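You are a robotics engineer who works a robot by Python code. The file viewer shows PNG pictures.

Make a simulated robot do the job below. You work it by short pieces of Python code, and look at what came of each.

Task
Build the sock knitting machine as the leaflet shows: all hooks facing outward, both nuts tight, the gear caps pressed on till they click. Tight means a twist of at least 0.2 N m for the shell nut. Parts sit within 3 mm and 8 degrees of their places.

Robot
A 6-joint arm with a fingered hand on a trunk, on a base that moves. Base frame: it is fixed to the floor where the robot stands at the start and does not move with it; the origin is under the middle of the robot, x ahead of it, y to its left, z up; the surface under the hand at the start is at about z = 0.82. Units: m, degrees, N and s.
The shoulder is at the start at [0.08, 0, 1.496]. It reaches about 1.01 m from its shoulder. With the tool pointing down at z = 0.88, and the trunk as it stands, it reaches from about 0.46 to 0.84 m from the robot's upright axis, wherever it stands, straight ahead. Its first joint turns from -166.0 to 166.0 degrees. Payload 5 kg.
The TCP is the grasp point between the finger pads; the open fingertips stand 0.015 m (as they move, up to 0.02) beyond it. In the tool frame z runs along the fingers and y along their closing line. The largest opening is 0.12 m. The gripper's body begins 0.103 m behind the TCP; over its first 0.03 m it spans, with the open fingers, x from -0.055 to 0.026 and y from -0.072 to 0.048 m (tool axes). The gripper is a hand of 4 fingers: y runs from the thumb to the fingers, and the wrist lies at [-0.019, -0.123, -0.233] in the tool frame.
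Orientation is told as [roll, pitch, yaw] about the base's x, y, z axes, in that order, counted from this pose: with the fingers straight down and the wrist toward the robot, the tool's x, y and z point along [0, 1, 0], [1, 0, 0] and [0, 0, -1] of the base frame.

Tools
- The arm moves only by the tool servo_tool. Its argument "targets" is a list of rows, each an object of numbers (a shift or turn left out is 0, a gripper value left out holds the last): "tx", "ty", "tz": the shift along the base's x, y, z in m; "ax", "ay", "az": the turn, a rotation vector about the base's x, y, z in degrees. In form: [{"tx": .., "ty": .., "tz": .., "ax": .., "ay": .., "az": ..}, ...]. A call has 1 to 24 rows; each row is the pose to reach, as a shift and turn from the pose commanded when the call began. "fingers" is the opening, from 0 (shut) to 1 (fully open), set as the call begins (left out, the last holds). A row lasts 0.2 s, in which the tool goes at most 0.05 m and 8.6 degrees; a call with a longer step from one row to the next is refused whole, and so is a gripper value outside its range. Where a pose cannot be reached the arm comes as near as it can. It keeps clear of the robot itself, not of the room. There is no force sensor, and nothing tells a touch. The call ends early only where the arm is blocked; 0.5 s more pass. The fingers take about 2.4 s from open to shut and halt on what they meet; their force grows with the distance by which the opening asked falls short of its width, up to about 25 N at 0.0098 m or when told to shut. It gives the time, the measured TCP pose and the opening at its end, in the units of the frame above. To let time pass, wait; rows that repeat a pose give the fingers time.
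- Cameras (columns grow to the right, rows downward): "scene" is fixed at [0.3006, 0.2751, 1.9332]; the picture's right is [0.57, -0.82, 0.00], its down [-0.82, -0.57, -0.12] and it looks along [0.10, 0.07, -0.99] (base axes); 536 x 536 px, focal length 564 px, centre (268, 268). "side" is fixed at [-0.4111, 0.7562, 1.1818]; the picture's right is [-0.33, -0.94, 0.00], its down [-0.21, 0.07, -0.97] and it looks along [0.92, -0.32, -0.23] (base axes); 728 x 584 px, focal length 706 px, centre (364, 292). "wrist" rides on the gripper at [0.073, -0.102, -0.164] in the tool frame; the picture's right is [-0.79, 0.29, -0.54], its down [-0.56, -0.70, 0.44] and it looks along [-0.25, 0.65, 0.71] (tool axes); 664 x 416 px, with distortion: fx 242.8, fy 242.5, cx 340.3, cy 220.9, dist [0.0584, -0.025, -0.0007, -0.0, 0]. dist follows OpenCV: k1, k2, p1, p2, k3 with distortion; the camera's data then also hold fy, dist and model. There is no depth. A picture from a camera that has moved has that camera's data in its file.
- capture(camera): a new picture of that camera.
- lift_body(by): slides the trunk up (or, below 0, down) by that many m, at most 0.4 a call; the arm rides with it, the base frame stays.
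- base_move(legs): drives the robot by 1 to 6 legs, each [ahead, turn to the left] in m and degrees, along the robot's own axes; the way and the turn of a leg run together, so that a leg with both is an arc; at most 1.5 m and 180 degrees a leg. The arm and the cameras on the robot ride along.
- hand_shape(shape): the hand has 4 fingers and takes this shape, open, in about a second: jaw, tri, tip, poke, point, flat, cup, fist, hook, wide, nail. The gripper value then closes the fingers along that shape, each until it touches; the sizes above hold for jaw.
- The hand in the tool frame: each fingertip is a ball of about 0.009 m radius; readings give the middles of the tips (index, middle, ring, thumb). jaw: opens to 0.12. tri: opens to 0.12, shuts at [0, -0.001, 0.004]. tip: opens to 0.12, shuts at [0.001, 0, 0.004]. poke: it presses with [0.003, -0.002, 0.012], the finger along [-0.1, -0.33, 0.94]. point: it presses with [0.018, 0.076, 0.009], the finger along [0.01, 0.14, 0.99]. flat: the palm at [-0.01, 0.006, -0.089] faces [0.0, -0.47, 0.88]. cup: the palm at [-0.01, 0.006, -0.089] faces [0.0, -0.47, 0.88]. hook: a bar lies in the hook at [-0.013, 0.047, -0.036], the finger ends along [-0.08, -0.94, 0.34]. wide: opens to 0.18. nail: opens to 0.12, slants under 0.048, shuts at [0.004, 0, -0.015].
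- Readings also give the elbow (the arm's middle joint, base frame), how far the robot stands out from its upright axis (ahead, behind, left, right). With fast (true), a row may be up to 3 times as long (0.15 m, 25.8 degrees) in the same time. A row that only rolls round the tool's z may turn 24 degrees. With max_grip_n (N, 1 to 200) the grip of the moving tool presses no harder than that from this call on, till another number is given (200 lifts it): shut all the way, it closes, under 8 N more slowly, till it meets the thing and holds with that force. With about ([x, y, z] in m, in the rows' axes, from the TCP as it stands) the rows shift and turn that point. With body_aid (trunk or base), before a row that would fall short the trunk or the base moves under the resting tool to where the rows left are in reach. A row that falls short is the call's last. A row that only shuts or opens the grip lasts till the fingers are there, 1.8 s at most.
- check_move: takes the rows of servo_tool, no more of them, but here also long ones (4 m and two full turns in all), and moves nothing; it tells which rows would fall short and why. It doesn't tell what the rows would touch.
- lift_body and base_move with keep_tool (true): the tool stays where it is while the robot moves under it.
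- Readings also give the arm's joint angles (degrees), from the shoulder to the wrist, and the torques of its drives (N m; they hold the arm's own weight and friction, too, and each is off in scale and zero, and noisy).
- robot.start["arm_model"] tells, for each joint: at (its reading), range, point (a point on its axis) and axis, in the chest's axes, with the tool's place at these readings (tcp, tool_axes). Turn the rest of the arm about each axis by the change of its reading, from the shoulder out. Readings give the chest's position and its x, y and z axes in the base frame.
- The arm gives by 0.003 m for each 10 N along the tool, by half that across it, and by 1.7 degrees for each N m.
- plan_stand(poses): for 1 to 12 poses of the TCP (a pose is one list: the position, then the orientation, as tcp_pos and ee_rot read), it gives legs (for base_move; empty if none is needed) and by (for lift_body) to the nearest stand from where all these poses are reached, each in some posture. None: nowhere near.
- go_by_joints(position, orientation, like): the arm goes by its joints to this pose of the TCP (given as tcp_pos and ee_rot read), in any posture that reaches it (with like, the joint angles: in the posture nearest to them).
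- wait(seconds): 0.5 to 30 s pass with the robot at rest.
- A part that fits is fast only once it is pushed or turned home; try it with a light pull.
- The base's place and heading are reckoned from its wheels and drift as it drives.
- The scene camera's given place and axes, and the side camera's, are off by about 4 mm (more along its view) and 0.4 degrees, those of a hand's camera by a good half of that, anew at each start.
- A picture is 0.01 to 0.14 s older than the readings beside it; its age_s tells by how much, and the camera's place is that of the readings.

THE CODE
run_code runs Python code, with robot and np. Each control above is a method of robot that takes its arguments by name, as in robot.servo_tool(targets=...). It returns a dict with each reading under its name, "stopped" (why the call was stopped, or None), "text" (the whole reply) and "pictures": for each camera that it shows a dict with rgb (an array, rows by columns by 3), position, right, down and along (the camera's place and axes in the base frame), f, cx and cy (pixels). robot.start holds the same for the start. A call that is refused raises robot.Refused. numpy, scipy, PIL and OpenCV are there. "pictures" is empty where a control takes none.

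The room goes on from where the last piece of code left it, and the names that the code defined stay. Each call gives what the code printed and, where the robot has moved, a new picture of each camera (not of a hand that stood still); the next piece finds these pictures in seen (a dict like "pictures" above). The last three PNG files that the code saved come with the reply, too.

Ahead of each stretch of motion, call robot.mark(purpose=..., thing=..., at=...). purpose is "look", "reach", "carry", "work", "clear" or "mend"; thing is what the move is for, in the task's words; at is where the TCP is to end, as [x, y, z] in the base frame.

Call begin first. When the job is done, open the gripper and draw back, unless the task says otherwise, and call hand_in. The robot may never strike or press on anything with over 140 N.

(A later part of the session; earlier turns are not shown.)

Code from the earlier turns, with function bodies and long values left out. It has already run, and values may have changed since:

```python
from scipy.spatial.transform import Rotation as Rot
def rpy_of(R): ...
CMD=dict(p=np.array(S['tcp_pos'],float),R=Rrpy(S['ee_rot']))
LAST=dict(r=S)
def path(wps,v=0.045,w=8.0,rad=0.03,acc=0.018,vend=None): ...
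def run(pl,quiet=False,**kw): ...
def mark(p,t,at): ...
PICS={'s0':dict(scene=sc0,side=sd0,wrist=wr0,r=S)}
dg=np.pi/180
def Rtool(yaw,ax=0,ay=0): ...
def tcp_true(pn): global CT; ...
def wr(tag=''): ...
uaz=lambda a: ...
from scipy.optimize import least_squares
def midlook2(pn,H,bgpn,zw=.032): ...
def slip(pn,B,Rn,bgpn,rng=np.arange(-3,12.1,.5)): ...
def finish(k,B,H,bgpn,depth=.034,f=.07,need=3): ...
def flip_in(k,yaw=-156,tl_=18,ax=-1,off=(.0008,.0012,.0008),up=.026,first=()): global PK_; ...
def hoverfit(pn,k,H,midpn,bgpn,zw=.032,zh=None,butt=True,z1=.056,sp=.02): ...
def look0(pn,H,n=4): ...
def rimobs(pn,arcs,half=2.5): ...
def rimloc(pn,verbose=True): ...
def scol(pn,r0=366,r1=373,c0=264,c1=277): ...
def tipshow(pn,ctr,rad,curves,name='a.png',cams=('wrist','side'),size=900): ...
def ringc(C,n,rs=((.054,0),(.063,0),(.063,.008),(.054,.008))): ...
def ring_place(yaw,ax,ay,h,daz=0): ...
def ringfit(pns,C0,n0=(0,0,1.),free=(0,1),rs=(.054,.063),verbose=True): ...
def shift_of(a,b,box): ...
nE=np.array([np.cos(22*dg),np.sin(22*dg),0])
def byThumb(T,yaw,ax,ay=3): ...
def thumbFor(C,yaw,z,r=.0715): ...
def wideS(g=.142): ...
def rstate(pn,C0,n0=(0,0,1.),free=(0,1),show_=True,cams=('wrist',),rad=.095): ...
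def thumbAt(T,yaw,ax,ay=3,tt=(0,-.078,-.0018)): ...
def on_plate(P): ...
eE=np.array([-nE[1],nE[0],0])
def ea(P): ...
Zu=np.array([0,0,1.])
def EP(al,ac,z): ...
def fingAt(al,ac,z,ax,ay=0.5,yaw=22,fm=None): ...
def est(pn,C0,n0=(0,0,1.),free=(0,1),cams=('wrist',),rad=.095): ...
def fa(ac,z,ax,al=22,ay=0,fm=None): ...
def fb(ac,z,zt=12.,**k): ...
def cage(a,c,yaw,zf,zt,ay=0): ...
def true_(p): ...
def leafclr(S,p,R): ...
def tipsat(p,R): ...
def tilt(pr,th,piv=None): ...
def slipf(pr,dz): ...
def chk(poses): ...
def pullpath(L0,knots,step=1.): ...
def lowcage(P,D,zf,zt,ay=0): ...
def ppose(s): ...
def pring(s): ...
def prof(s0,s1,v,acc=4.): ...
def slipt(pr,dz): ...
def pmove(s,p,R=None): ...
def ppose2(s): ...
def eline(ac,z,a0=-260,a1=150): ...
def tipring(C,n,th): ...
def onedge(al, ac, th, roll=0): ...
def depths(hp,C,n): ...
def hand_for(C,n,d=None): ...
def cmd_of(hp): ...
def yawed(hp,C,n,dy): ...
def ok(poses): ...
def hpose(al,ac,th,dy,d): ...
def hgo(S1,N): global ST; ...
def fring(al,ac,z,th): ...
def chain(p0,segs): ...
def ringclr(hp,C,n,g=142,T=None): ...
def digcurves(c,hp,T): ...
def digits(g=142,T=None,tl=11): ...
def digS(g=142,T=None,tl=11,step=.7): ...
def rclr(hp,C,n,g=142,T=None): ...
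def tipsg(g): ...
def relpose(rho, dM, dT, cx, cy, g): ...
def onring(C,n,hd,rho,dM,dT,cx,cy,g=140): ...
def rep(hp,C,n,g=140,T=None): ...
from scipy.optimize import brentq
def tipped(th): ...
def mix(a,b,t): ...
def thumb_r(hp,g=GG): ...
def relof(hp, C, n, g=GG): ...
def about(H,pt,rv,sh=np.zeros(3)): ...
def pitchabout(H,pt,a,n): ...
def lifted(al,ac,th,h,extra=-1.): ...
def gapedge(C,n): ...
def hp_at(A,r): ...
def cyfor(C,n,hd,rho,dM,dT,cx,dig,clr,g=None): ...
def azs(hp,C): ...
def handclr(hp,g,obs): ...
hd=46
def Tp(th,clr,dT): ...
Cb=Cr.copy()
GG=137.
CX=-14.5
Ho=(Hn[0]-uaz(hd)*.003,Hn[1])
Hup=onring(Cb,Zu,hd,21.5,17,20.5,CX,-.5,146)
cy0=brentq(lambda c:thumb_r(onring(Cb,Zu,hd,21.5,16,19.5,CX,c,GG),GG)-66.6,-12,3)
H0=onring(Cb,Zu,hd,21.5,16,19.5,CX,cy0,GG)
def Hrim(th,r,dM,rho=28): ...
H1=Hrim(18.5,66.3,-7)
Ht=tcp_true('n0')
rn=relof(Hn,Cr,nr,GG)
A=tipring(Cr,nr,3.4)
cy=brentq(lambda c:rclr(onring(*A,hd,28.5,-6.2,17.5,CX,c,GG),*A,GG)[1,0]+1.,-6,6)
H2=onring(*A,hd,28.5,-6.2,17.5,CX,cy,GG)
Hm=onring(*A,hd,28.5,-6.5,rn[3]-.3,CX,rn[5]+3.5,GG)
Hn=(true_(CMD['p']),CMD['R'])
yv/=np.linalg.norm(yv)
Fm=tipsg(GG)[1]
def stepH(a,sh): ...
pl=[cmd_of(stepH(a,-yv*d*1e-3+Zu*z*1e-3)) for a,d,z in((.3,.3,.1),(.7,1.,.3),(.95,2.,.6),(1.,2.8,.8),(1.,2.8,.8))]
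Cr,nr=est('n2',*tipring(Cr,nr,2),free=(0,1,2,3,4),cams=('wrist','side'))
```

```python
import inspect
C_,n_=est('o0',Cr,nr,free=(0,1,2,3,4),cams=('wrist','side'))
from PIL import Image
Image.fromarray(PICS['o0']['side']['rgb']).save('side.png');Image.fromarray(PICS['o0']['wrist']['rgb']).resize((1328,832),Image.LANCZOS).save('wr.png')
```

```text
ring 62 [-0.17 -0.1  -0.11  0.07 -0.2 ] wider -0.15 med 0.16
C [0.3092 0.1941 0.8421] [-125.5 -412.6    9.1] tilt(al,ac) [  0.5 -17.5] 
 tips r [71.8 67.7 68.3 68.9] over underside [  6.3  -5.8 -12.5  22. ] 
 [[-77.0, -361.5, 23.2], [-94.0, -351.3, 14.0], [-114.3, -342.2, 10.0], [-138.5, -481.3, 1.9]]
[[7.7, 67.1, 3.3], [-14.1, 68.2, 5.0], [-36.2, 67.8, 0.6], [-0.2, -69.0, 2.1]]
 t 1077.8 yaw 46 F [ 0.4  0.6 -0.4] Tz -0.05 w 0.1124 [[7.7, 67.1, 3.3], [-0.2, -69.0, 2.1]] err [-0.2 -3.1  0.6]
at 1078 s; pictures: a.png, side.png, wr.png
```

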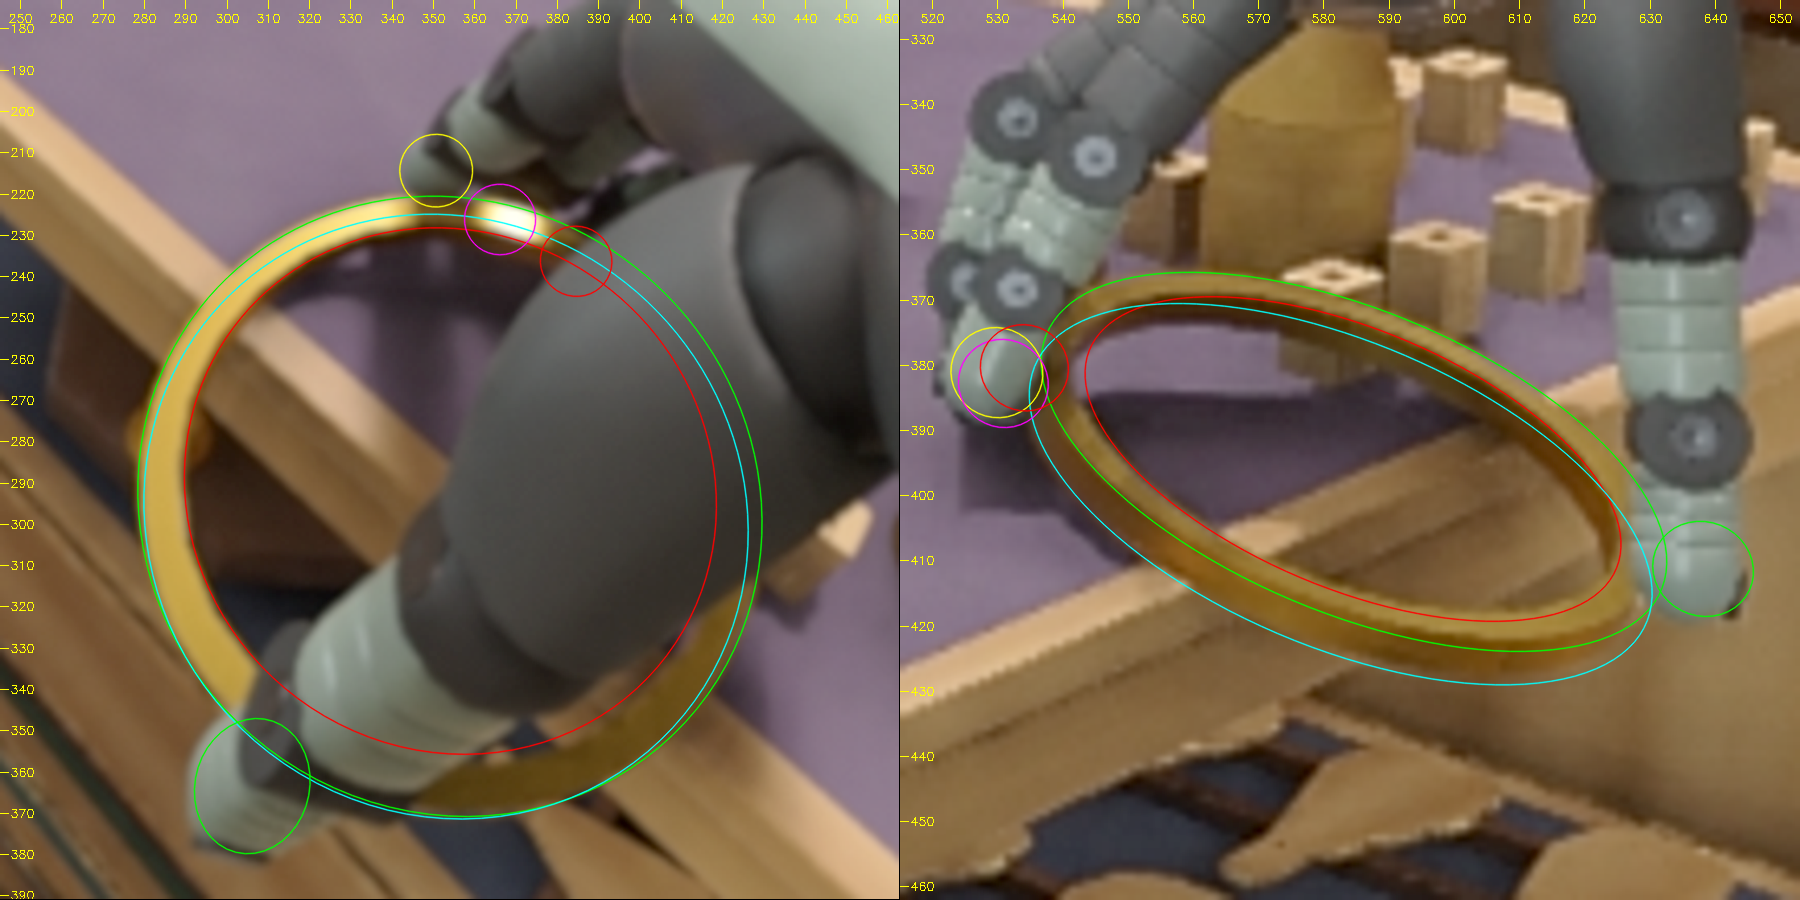

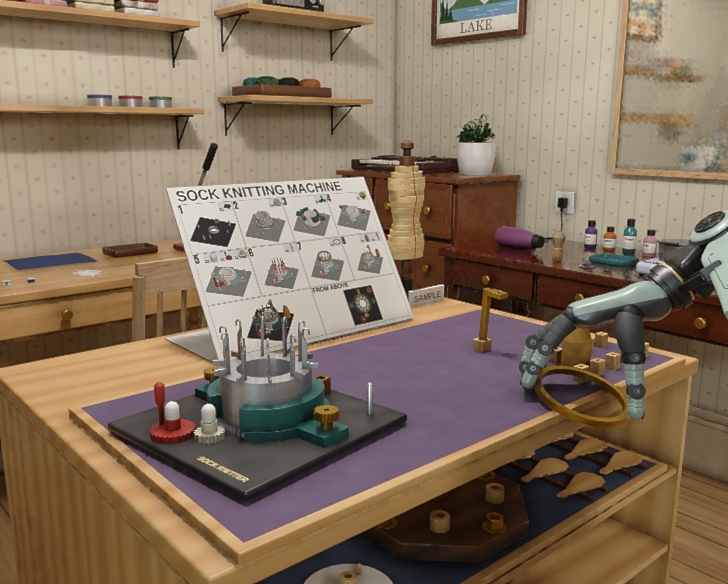

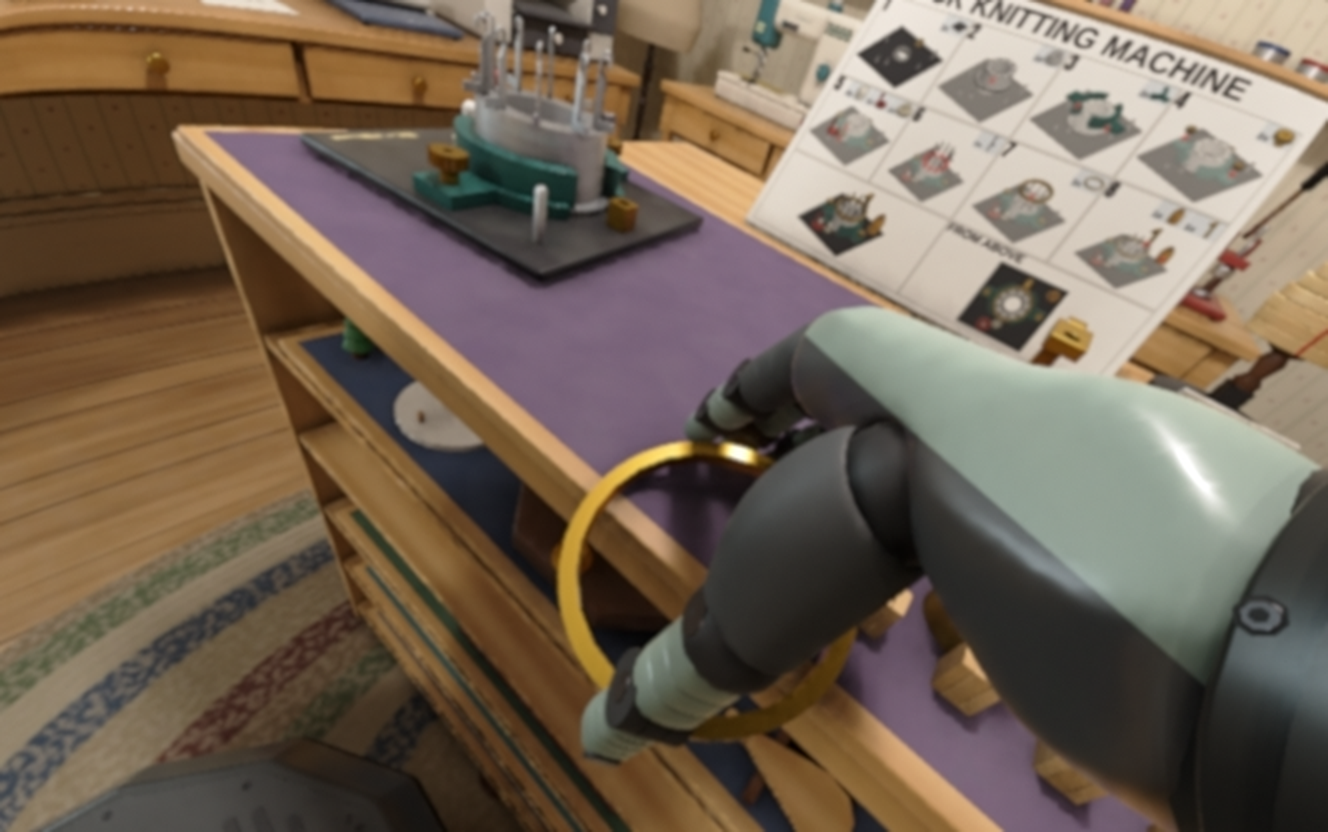

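```python
ks=list(PICS.keys())
for k in ks[-62:]:
    r=PICS[k]['r'];print(k,r['time_s'],r.get('shape'),np.round(r['ee_rot'],0),ea(np.array(r['tcp_pos'])),r['grip_width'],np.round(np.array(r['fingertips'])*1e3).astype(int).tolist())
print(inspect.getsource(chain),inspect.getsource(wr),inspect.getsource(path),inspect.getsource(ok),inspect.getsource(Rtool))
```

```text
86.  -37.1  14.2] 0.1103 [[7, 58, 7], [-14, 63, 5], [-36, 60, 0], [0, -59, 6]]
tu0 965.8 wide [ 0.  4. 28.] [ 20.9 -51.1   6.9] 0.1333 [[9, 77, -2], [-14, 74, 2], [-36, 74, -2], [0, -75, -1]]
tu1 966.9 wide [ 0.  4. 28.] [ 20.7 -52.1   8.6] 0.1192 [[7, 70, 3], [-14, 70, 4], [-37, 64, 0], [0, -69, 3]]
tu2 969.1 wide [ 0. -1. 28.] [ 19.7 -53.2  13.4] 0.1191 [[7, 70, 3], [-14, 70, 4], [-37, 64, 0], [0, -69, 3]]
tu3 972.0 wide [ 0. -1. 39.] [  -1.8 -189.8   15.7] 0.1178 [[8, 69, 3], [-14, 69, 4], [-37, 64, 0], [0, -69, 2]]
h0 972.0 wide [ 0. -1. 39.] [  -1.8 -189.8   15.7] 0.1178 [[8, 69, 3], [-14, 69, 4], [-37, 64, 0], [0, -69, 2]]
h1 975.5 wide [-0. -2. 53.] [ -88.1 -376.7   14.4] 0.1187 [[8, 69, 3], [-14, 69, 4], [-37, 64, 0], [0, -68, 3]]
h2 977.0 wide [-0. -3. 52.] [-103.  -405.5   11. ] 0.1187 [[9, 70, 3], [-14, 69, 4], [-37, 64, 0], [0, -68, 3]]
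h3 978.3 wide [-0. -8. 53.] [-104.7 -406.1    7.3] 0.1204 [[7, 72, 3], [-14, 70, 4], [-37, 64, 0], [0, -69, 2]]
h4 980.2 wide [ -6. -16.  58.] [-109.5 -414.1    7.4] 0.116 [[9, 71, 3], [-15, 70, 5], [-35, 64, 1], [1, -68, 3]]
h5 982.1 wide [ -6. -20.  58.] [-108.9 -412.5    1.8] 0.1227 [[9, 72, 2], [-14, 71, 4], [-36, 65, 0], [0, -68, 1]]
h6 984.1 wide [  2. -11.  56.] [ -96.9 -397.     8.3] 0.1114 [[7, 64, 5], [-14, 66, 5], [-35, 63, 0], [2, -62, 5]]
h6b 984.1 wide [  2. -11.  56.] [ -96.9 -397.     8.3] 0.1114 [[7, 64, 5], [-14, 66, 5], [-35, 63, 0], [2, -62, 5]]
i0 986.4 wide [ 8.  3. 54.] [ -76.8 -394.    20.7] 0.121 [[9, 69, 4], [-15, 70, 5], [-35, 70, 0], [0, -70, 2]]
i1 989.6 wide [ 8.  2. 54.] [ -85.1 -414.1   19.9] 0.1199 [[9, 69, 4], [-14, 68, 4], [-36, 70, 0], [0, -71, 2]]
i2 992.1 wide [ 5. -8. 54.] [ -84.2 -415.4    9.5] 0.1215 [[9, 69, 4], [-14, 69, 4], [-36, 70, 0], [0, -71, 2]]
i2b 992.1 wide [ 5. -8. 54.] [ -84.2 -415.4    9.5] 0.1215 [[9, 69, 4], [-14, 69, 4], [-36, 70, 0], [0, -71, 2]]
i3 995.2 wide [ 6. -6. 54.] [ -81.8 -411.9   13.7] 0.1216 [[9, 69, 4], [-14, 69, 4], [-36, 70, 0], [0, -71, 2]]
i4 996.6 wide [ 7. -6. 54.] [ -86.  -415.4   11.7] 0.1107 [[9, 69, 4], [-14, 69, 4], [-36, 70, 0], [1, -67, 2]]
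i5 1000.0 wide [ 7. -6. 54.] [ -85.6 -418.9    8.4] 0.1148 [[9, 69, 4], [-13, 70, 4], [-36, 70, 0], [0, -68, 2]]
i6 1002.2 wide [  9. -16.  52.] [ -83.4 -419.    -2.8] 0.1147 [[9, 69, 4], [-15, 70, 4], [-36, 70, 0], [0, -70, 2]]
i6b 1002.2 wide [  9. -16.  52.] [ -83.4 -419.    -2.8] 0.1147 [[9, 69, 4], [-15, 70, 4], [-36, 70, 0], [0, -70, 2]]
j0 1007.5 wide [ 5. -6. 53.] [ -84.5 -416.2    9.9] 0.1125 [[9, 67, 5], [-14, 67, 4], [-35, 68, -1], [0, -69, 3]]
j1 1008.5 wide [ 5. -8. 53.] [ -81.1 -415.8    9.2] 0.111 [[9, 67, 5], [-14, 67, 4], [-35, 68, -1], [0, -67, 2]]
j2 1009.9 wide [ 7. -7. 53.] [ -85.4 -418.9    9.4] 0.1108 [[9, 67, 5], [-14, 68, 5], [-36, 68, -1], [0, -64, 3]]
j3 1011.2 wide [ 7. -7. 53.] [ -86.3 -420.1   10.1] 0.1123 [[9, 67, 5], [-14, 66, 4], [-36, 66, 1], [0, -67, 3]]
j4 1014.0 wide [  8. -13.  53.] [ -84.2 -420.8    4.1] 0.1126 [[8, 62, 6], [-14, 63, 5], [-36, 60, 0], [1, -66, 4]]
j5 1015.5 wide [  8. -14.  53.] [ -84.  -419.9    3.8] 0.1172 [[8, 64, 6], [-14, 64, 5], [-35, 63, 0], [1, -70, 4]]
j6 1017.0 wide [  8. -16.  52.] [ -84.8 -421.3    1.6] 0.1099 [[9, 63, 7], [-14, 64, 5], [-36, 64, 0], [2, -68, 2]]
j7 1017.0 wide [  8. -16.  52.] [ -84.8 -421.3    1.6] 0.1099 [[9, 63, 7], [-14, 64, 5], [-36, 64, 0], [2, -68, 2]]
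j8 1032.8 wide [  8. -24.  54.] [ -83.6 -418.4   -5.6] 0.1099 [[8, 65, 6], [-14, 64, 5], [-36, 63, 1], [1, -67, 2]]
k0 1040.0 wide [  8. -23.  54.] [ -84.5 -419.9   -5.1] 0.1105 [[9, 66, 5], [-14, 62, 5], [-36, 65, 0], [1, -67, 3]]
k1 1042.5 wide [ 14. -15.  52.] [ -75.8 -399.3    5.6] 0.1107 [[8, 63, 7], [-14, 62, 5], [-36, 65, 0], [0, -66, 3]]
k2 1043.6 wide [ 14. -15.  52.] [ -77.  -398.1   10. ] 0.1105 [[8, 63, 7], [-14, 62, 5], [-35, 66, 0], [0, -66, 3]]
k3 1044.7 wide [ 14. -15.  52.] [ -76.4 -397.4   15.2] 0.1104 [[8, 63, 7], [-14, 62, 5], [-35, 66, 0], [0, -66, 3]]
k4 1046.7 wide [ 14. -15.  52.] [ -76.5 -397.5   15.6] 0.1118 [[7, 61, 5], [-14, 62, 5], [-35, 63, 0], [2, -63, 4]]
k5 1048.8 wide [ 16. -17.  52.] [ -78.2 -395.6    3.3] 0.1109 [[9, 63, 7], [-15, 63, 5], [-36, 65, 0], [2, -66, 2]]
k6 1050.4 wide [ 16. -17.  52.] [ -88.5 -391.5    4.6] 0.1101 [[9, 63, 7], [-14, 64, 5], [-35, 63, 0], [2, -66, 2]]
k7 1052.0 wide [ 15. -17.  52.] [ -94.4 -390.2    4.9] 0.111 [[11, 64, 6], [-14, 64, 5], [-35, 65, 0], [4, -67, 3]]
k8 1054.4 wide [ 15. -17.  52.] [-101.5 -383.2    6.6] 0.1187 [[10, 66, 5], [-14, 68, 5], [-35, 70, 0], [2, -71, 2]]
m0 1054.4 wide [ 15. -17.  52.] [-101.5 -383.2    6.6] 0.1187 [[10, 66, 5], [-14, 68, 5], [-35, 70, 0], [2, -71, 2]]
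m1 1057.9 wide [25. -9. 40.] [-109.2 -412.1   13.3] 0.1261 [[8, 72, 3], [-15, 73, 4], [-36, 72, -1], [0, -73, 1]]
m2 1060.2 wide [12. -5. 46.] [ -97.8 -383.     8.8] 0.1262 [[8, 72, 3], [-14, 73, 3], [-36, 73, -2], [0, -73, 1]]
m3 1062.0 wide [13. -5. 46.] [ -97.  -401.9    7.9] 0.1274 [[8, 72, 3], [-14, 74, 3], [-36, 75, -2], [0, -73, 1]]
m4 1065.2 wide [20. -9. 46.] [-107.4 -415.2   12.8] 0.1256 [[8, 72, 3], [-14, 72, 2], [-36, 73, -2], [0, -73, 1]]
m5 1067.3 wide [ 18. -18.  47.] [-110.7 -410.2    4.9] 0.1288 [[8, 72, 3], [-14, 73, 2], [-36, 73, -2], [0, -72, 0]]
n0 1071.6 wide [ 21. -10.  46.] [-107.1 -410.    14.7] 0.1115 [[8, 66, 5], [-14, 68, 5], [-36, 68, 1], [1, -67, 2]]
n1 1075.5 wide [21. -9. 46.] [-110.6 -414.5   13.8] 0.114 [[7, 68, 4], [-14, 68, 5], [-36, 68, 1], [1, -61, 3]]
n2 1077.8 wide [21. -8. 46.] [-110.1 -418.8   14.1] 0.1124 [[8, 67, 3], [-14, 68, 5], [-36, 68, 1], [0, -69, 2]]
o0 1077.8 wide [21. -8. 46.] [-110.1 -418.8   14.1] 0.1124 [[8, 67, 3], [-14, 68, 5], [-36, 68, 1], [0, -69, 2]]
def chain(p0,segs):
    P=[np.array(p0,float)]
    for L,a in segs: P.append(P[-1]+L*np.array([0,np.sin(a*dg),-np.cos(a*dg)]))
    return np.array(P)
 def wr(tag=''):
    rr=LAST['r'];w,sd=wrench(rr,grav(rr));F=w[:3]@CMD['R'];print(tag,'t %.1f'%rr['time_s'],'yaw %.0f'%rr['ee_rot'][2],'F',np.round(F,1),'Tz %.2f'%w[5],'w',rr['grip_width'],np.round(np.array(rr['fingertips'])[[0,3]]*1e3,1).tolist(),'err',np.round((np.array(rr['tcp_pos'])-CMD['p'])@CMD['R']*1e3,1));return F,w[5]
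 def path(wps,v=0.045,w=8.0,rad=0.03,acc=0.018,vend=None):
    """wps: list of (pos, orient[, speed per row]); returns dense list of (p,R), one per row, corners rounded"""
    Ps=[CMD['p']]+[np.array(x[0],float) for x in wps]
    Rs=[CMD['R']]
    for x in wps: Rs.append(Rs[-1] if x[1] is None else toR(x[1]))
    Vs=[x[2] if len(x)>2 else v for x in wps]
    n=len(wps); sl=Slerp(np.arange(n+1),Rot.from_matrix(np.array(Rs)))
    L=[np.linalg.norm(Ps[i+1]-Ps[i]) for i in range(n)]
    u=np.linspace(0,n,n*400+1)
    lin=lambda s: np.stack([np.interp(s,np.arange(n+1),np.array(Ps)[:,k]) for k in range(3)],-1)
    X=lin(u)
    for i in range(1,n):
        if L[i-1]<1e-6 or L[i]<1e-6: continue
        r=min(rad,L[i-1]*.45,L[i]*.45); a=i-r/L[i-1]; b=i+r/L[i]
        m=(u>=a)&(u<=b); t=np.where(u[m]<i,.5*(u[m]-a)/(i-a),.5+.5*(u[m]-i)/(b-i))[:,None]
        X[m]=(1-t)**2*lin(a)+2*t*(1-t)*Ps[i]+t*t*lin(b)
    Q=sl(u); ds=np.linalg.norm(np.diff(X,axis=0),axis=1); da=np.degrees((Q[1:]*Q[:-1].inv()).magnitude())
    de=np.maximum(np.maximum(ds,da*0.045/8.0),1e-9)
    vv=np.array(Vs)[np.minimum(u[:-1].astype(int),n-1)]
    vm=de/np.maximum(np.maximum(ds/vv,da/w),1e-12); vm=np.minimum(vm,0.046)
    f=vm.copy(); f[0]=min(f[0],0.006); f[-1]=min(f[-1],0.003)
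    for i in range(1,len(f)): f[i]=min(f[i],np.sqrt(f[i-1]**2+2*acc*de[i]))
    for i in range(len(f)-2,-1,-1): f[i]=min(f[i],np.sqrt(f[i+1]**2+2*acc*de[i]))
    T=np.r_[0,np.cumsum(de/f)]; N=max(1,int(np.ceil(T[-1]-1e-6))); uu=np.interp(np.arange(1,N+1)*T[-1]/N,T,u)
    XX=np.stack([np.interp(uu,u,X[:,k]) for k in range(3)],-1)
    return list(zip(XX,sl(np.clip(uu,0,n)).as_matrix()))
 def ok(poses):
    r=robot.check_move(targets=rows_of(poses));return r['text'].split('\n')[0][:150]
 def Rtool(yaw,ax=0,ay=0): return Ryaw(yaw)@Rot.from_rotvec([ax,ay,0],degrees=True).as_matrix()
at 1078 s; pictures: none, as the robot has not moved
```

```python
Cr,nr=C_.copy(),n_.copy()
Hn=(true_(CMD['p']),CMD['R'].copy());Ht=tcp_true('o0')
print(np.round((Ht[0]-Hn[0])*1e3,1),np.round(np.degrees(Rot.from_matrix(Ht[1]@Hn[1].T).as_rotvec()),1))
Tn=np.array(LAST['r']['fingertips'])
print(np.round(relof(Hn,Cr,nr,GG),1),np.round(relof(Ht,Cr,nr,GG),1))
def yawabout(H,pt,a,n):
    R2=Rot.from_rotvec(n*a*dg).as_matrix()@H[1];return H[0]+H[1]@pt-R2@pt,R2
def tr_(H,C,n,g=GG):
    d=H[0]+tipsg(g)@H[1].T-C;h=d@n;return np.round(np.linalg.norm(d-h[:,None]*n,axis=1)*1e3,1)
pm=tipsg(GG)[1]
for y in (0,-4,-6,-8):
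    print('yaw',y)
    for p_ in (0,-4,-7,-10,-13):
        H=pitchabout(yawabout(Hn,pm,y,nr),pm,p_,nr);print('  ',p_,tr_(H,Cr,nr),end=' ');rep(H,Cr,nr,GG)
for y,p_ in ((-6,0),(-6,-7),(-6,-14),(0,-14),(2,-14)):
    H=pitchabout(yawabout(Hn,pm,y,nr),pm,p_,nr);print(y,p_,np.round(rpy_of(H[1]),1),np.round(relof(H,Cr,nr,GG),1),ok([cmd_of(H)]))
```

```text
[-1.2 -1.  -0.8] [-0.   0.2 -0.2]
[ 46.   28.9  -4.6  21.9 -14.3  -3.2] [ 45.8  28.9  -5.   21.8 -14.5  -1.5]
yaw 0
   0 [74.8 69.8 71.  66.7] clr [[2.2, -25.7], [0.3, 32.4], [5.9, 46.2], [4.7, -73.5]] z [24.4 15.8 11.6  2.5] dep [  6.7  -4.6 -11.6  21.9] thumb [-137.8 -479.3]
   -4 [74.1 69.8 71.4 68.2] clr [[1.2, -28.4], [0.3, 32.4], [6.1, 42.3], [-2.6, -38.5]] z [24.3 15.8 11.7 -6.9] dep [  6.7  -4.6 -11.7  12.5] thumb [-138.5 -477.8]
   -7 [73.5 69.8 71.8 68.9] clr [[0.4, -30.5], [0.3, 32.4], [6.2, 38.7], [-4.8, -17.3]] z [ 24.1  15.8  11.8 -13.9] dep [  6.8  -4.6 -11.7   5.3] thumb [-138.9 -476.2]
   -10 [72.9 69.8 72.2 69.2] clr [[-0.4, -32.7], [0.3, 32.4], [6.3, 35.2], [-6.3, -16.2]] z [ 24.   15.8  11.9 -20.8] dep [  6.7  -4.6 -11.7  -1.9] thumb [-139.1 -474.3]
   -13 [72.4 69.8 72.5 69.2] clr [[-1.3, -35.1], [0.3, 28.1], [6.4, 31.8], [-7.3, -13.3]] z [ 23.8  15.8  12.1 -27.7] dep [  6.7  -4.6 -11.7  -9.1] thumb [-139.1 -472.1]
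yaw -4
   0 [76.  69.8 69.5 68.4] clr [[3.2, -26.7], [0.3, 32.4], [4.8, 45.0], [5.3, -67.3]] z [24.8 15.8 11.2  1.6] dep [  6.7  -4.6 -11.6  21.9] thumb [-128.8 -482. ]
   -4 [75.3 69.8 70.  69.9] clr [[2.1, -29.2], [0.3, 32.4], [4.9, 40.9], [-1.3, -31.5]] z [24.6 15.8 11.3 -7.8] dep [  6.7  -4.6 -11.7  12.5] thumb [-129.4 -480.4]
   -7 [74.8 69.8 70.4 70.6] clr [[1.3, -31.1], [0.3, 32.4], [5.0, 37.1], [-3.4, -18.9]] z [ 24.5  15.8  11.4 -14.8] dep [  6.8  -4.6 -11.7   5.3] thumb [-129.7 -478.9]
   -10 [74.2 69.8 70.7 70.9] clr [[0.5, -33.1], [0.3, 32.4], [5.1, 36.1], [-5.1, -19.4]] z [ 24.3  15.8  11.5 -21.8] dep [  6.7  -4.6 -11.7  -1.9] thumb [-129.9 -477. ]
   -13 [73.7 69.8 71.1 70.8] clr [[-0.3, -39.9], [0.2, 28.2], [5.1, 32.4], [-6.3, -19.1]] z [ 24.1  15.8  11.6 -28.6] dep [  6.7  -4.6 -11.7  -9.1] thumb [-129.9 -474.8]
yaw -6
   0 [76.6 69.8 68.8 69.5] clr [[3.6, -25.6], [0.3, 32.4], [4.2, 44.4], [5.7, -63.6]] z [25.  15.8 11.   1.2] dep [  6.7  -4.6 -11.6  21.9] thumb [-124.2 -483.1]
   -4 [75.9 69.8 69.3 70.9] clr [[2.6, -31.3], [0.3, 32.4], [4.3, 40.1], [-0.3, -28.1]] z [24.8 15.8 11.1 -8.2] dep [  6.7  -4.6 -11.7  12.5] thumb [-124.8 -481.6]
   -7 [75.4 69.8 69.6 71.6] clr [[1.7, -33.3], [0.3, 32.4], [4.4, 36.2], [-2.5, -21.4]] z [ 24.7  15.8  11.2 -15.2] dep [  6.8  -4.6 -11.7   5.3] thumb [-125.1 -480. ]
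   -10 [74.8 69.8 70.  71.9] clr [[0.9, -35.4], [0.3, 28.2], [4.4, 35.2], [-4.2, -16.5]] z [ 24.5  15.8  11.3 -22.2] dep [  6.7  -4.6 -11.7  -1.9] thumb [-125.2 -478.1]
   -13 [74.3 69.8 70.4 71.9] clr [[0.1, -37.5], [0.2, 28.2], [4.4, 31.3], [-5.6, -23.8]] z [ 24.3  15.8  11.4 -29. ] dep [  6.7  -4.6 -11.7  -9.1] thumb [-125.3 -475.9]
yaw -8
   0 [77.2 69.8 68.  70.7] clr [[4.1, -27.6], [0.3, 32.4], [3.7, 43.9], [6.3, -59.8]] z [25.2 15.8 10.8  0.9] dep [  6.7  -4.6 -11.6  21.9] thumb [-119.6 -484. ]
   -4 [76.5 69.8 68.5 72.1] clr [[3.0, -30.0], [0.3, 32.4], [3.7, 39.4], [0.7, -25.1]] z [25.  15.8 10.9 -8.6] dep [  6.7  -4.6 -11.7  12.5] thumb [-120.1 -482.5]
   -7 [76.  69.8 68.9 72.8] clr [[2.2, -31.7], [0.3, 32.4], [3.8, 38.4], [-1.5, -23.0]] z [ 24.9  15.8  11.  -15.6] dep [  6.8  -4.6 -11.7   5.3] thumb [-120.4 -481. ]
   -10 [75.4 69.8 69.3 73.1] clr [[1.4, -37.4], [0.3, 28.3], [3.8, 34.3], [-3.3, -19.4]] z [ 24.7  15.8  11.1 -22.5] dep [  6.7  -4.6 -11.7  -1.9] thumb [-120.5 -479.1]
   -13 [74.9 69.8 69.6 73.1] clr [[0.5, -39.7], [0.2, 24.2], [3.7, 30.2], [-4.8, -20.1]] z [ 24.5  15.8  11.2 -29.4] dep [  6.7  -4.6 -11.7  -9.1] thumb [-120.6 -476.8]
-6 0 [22.9 -9.1 40.1] [ 40.   28.9  -4.6  21.9 -21.5  -2.5] every row is in reach
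-6 -7 [ 22.7 -16.   40.8] [ 40.   28.9  -4.6   5.3 -21.5  -0.6] every row is in reach
-6 -14 [ 22.5 -23.   41.6] [ 40.   28.9  -4.6 -11.4 -21.5   0.3] every row is in reach
0 -14 [ 20.7 -22.2  48.1] [ 46.   28.9  -4.6 -11.4 -14.3  -0.5] every row is in reach
2 -14 [ 20.1 -21.9  50.2] [ 48.   28.9  -4.6 -11.4 -11.8  -0.6] every row is in reach
at 1078 s; pictures: scene, wrist, side
```

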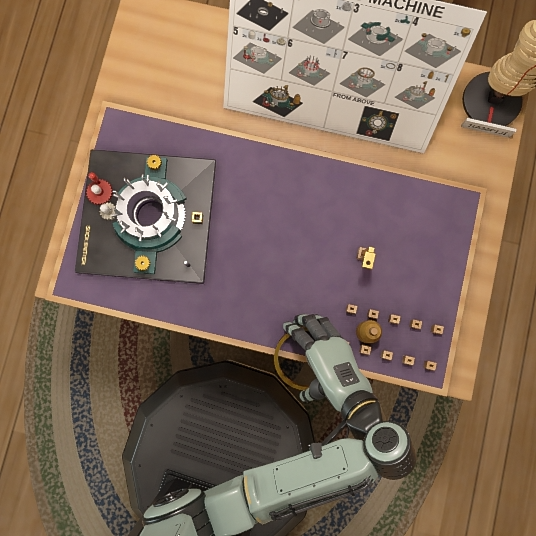

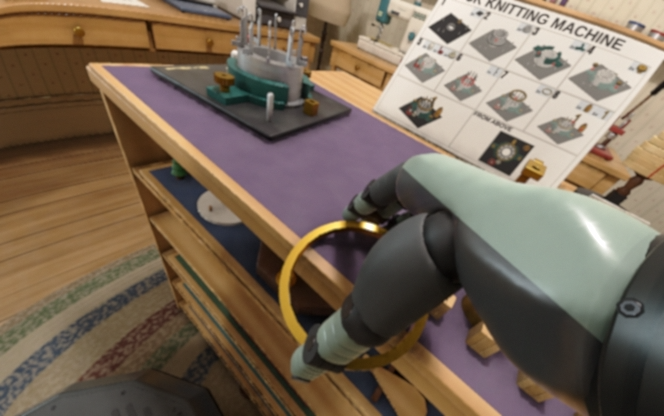

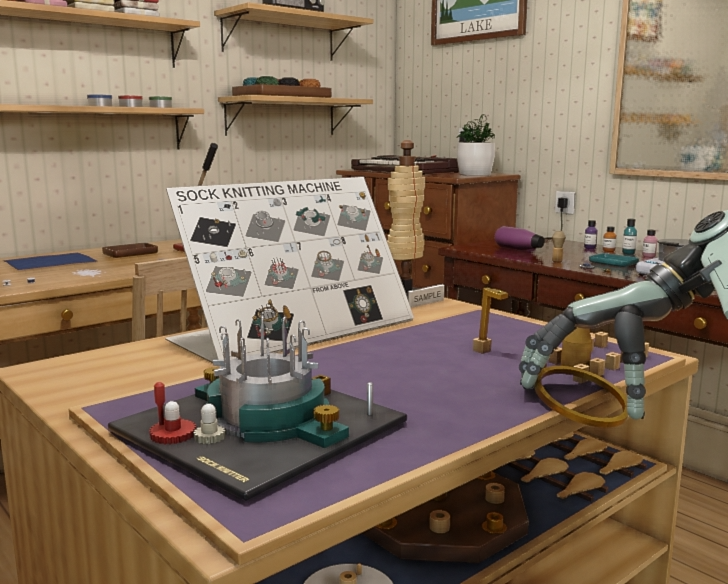

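```python
H0=(Hn[0].copy(),Hn[1].copy())
def sw(y,p_,H=None,n=None):
    H=H or H0;n=nr if n is None else n
    return pitchabout(yawabout(H,pm,y,n),pm,p_,n)
for y,p_ in ((-6,-1.5),(-11,-4),(-11,-7),(-11,-10),(-11,-13),(-8,-14)):
    H=sw(y,p_);print(y,p_,np.round(rpy_of(H[1]),1),tr_(H,Cr,nr),ok([cmd_of(H)]));rep(H,Cr,nr,GG)
mark('mend','brass ring',sw(-11,-13)[0])
run([cmd_of(sw(-6*t,-1.5*t)) for t in (.15,.4,.65,.88,1)],quiet=True)
C_,n_=est('o1',Cr,nr,free=(0,1,2,3,4),cams=('wrist','side'))
```

```text
-6 -1.5 [ 22.9 -10.6  40.2] [76.4 69.8 69.  70.1] every row is in reach
clr [[3.2, -26.5], [0.3, 32.4], [4.3, 43.9], [3.0, -54.1]] z [24.9 15.8 11.  -2.3] dep [  6.7  -4.6 -11.7  18.4] thumb [-124.4 -482.6]
-11 -4 [ 24.3 -13.5  35.4] [77.4 69.8 67.4 74.2] every row is in reach
clr [[3.7, -31.3], [0.3, 32.4], [2.8, 40.0], [2.6, -27.1]] z [25.3 15.8 10.6 -9. ] dep [  6.7  -4.6 -11.7  12.5] thumb [-113.1 -483.6]
-11 -7 [ 24.2 -16.5  35.6] [76.9 69.8 67.8 74.8] every row is in reach
clr [[2.8, -33.1], [0.3, 28.4], [2.8, 35.5], [0.3, -22.4]] z [ 25.2  15.8  10.7 -16. ] dep [  6.8  -4.6 -11.7   5.3] thumb [-113.3 -482.1]
-11 -10 [ 24.2 -19.5  35.9] [76.3 69.8 68.2 75.1] every row is in reach
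clr [[2.0, -34.8], [0.2, 28.3], [2.7, 34.4], [-1.6, -19.7]] z [ 25.   15.8  10.8 -23. ] dep [  6.7  -4.6 -11.7  -1.9] thumb [-113.4 -480.2]
-11 -13 [ 24.1 -22.5  36.2] [75.8 69.8 68.5 75.1] every row is in reach
clr [[1.2, -40.6], [0.2, 24.3], [2.7, 30.0], [-3.3, -20.7]] z [ 24.8  15.8  10.9 -29.8] dep [  6.7  -4.6 -11.7  -9.1] thumb [-113.5 -478. ]
-8 -14 [ 23.1 -23.2  39.5] [74.7 69.8 69.8 73. ] every row is in reach
clr [[0.2, -40.4], [0.2, 24.1], [3.7, 29.9], [-5.4, -22.8]] z [ 24.4  15.8  11.3 -31.6] dep [  6.7  -4.6 -11.7 -11.4] thumb [-120.6 -476. ]
ring 57 [ 0.58 -0.21 -0.62 -0.87  2.05] wider -0.05 med 0.13
C [0.3098 0.1939 0.8415] [-125.9 -412.2    8.5] tilt(al,ac) [  0.6 -15.3] 
 tips r [74.3 69.3 67.6 71.9] over underside [ 7.7 -3.1 -9.9 15.9] 
 [[-77.7, -357.5, 22.9], [-96.3, -348.8, 14.3], [-116.0, -342.9, 9.1], [-125.9, -483.5, -3.1]]
[[6.9, 68.2, 3.8], [-15.3, 69.2, 4.0], [-36.2, 67.8, 0.6], [-0.2, -69.0, 2.1]]
 t 1079.3 yaw 40 F [-0.5 -0.2 -0.7] Tz 0.00 w 0.1139 [[6.9, 68.2, 3.8], [-0.2, -69.0, 2.1]] err [-0.6 -1.9 -0.7]
at 1079 s; pictures: scene, wrist, side, a.png
```

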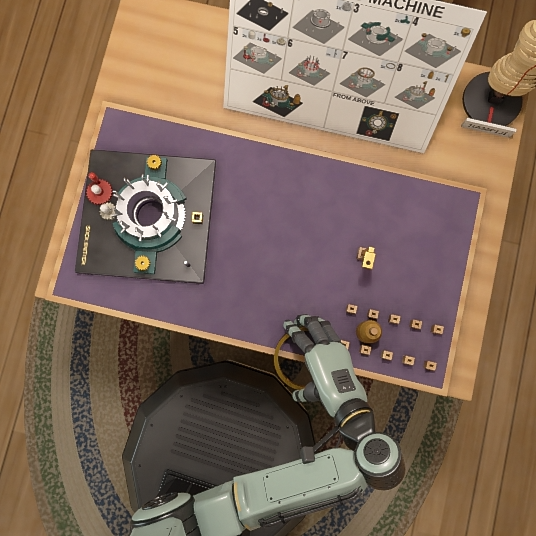

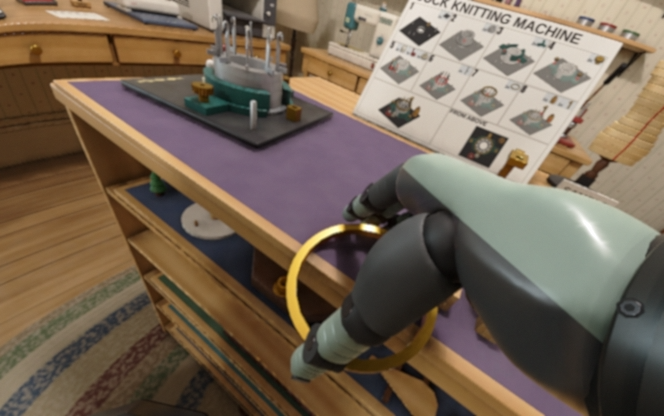

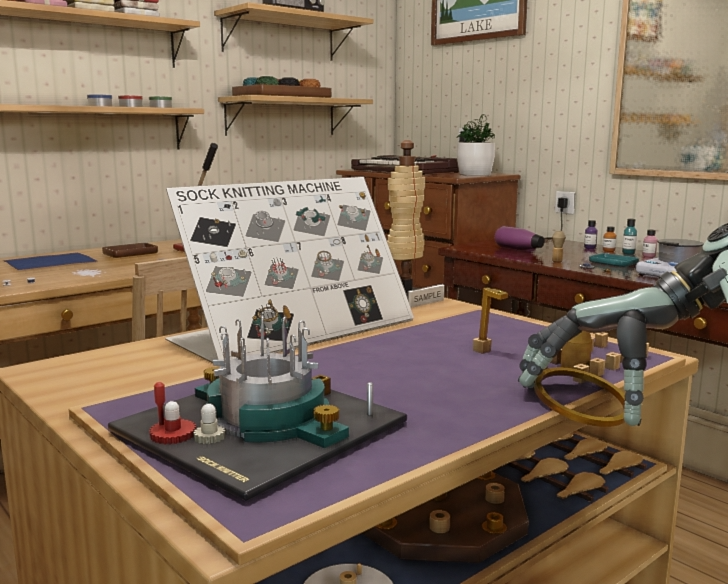

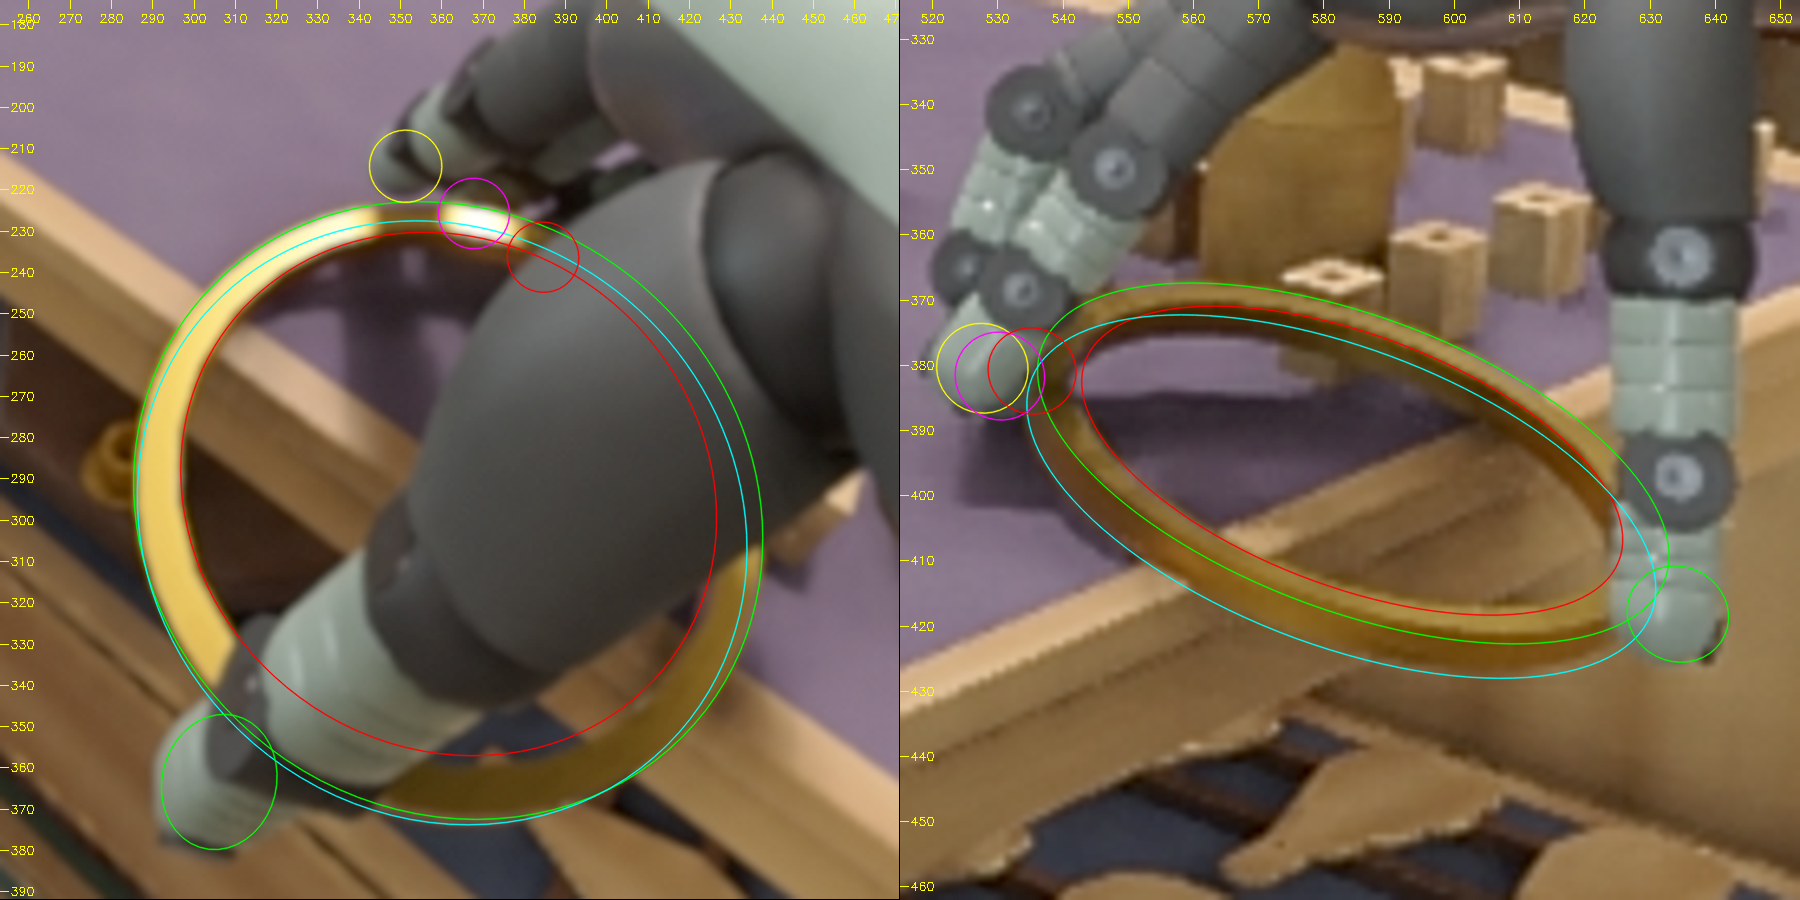

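```python
Cr,nr=C_.copy(),n_.copy()
n0_=nr.copy()
def sw2(y,p_,s=0,z=0):
    H=sw(y,p_,H0,n0_);u=H[1][:,1].copy();u-=n0_*(u@n0_);u/=np.linalg.norm(u);return H[0]+u*s*1e-3+Zu*z*1e-3,H[1]
run([cmd_of(sw2(-6-5*min(1,t*1.3),-1.5-5*t,-.7*t,.4*t)) for t in (.12,.32,.55,.75,.92,1)],quiet=True)
C_,n_=est('o2',Cr,nr,free=(0,1,2,3,4),cams=('wrist','side'))
```

```text
ring 45 [ 2.33  1.15 -0.29 -0.14  0.07] wider -0.44 med 0.37
C [0.3121 0.195  0.8412] [-125.7 -409.6    8.2] tilt(al,ac) [  0.7 -15.2] 
 tips r [68.3 65.2 65.5 78.2] over underside [ 8.4 -1.7 -7.   5.4] 
 [[-76.3, -364.0, 20.6], [-95.3, -351.4, 13.8], [-116.0, -343.1, 10.9], [-113.3, -483.3, -15.0]]
[[8.5, 61.2, 5.7], [-14.6, 67.1, 4.9], [-36.2, 69.5, -0.6], [0.1, -68.3, 2.9]]
 t 1081.0 yaw 35 F [-0.5  1.   1.6] Tz -0.19 w 0.1119 [[8.5, 61.2, 5.7], [0.1, -68.3, 2.9]] err [-0.9 -1.1 -0.2]
at 1081 s; pictures: scene, wrist, side, a.png
```

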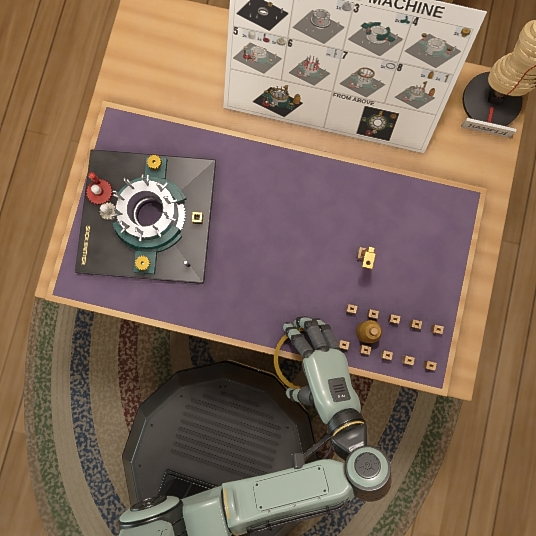

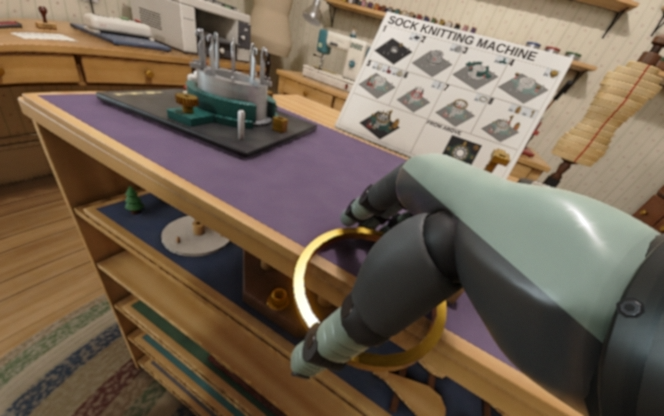

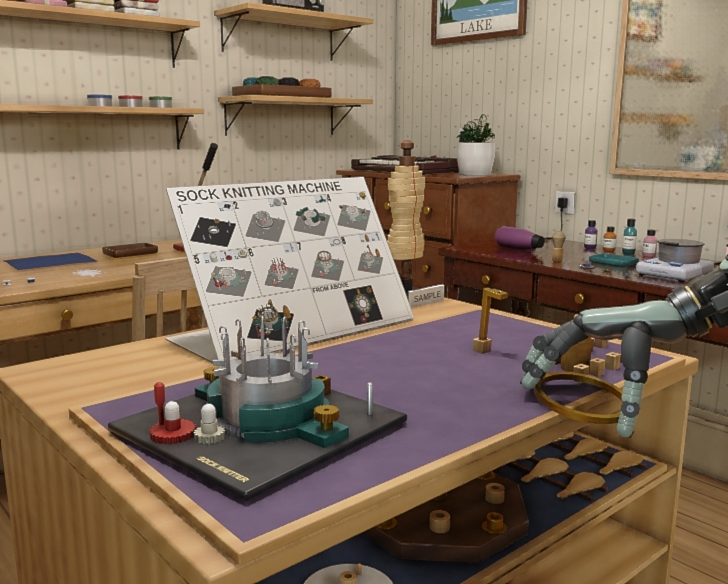

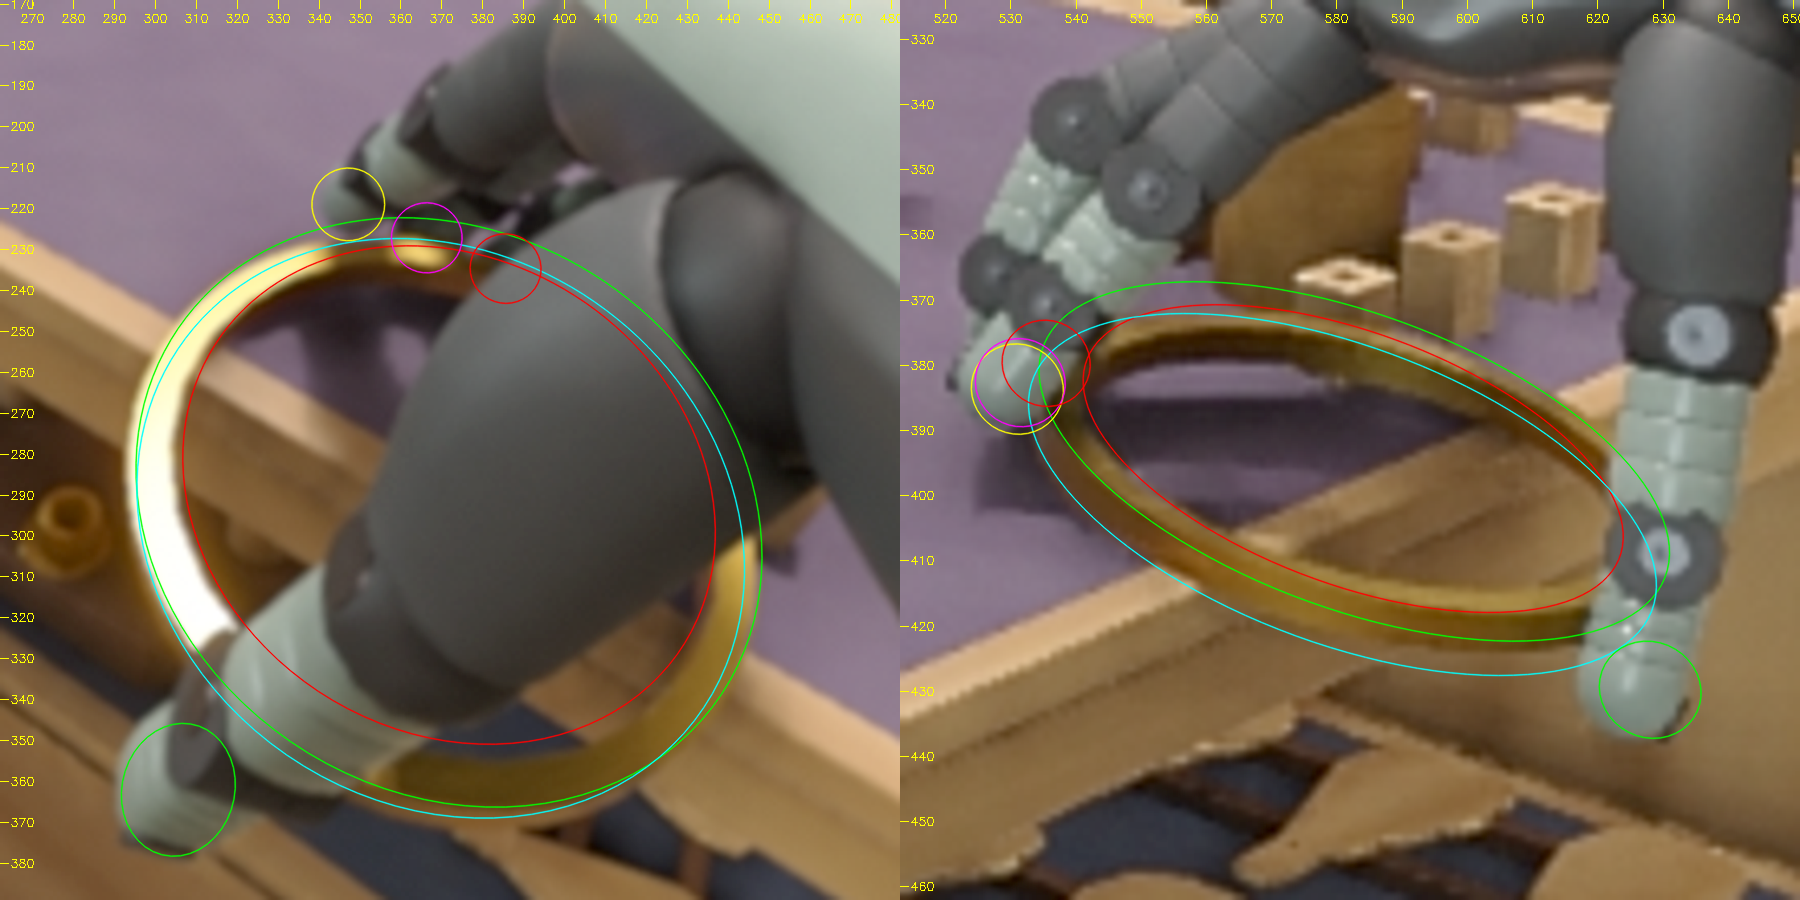

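```python
for th in (6,8,10,12):
    C0,n0=onedge(-125.7,-412.5,th)
    C_,n_=ringfit([('o2','wrist'),('o2','side')],C0,n0,(0,1,2,3,4));print(th,ea(C_),np.round([n_@eE/dg,n_@nE/dg],1))
C0,n0=onedge(-125.7,-412.5,10)
C_,n_=est('o2b',C0,n0,free=(0,1,2,3,4),cams=('wrist','side'))
```

```text
ring 51 [ 0.43  0.48 -0.53  0.74 -2.53] wider -0.01 med 0.07
6 [-125.4 -411.9    8.2] [ 0.3 -8.6]
ring 51 [ 0.45  0.48 -0.79 -0.01 -0.67] wider -0.01 med 0.07
8 [-125.4 -411.9    8.2] [ 0.3 -8.6]
ring 52 [ 0.63  0.52 -1.   -0.74  1.3 ] wider -0.03 med 0.07
10 [-125.5 -411.7    8.3] [ 0.2 -8.5]
ring 55 [ 0.78  0.57 -1.28 -1.47  3.16] wider -0.03 med 0.07
12 [-125.5 -411.6    8.3] [ 0.2 -8.5]
ring 52 [ 0.69  0.49 -1.03 -0.7   1.25] wider -0.05 med 0.07
C [0.3101 0.1944 0.8412] [-125.5 -411.7    8.2] tilt(al,ac) [ 0.2 -8.5] 
 tips r [69.4 67.6 68.9 75.3] over underside [13.3  4.6  0.4 -4.2] 
 [[-76.3, -364.0, 20.6], [-95.3, -351.4, 13.8], [-116.0, -343.1, 10.9], [-113.3, -483.3, -15.0]]
[[8.5, 61.2, 5.7], [-14.6, 67.1, 4.9], [-36.2, 69.5, -0.6], [0.1, -68.3, 2.9]]
 t 1081.0 yaw 35 F [-0.5  1.   1.6] Tz -0.19 w 0.1119 [[8.5, 61.2, 5.7], [0.1, -68.3, 2.9]] err [-0.9 -1.1 -0.2]
at 1081 s; pictures: a.png
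```

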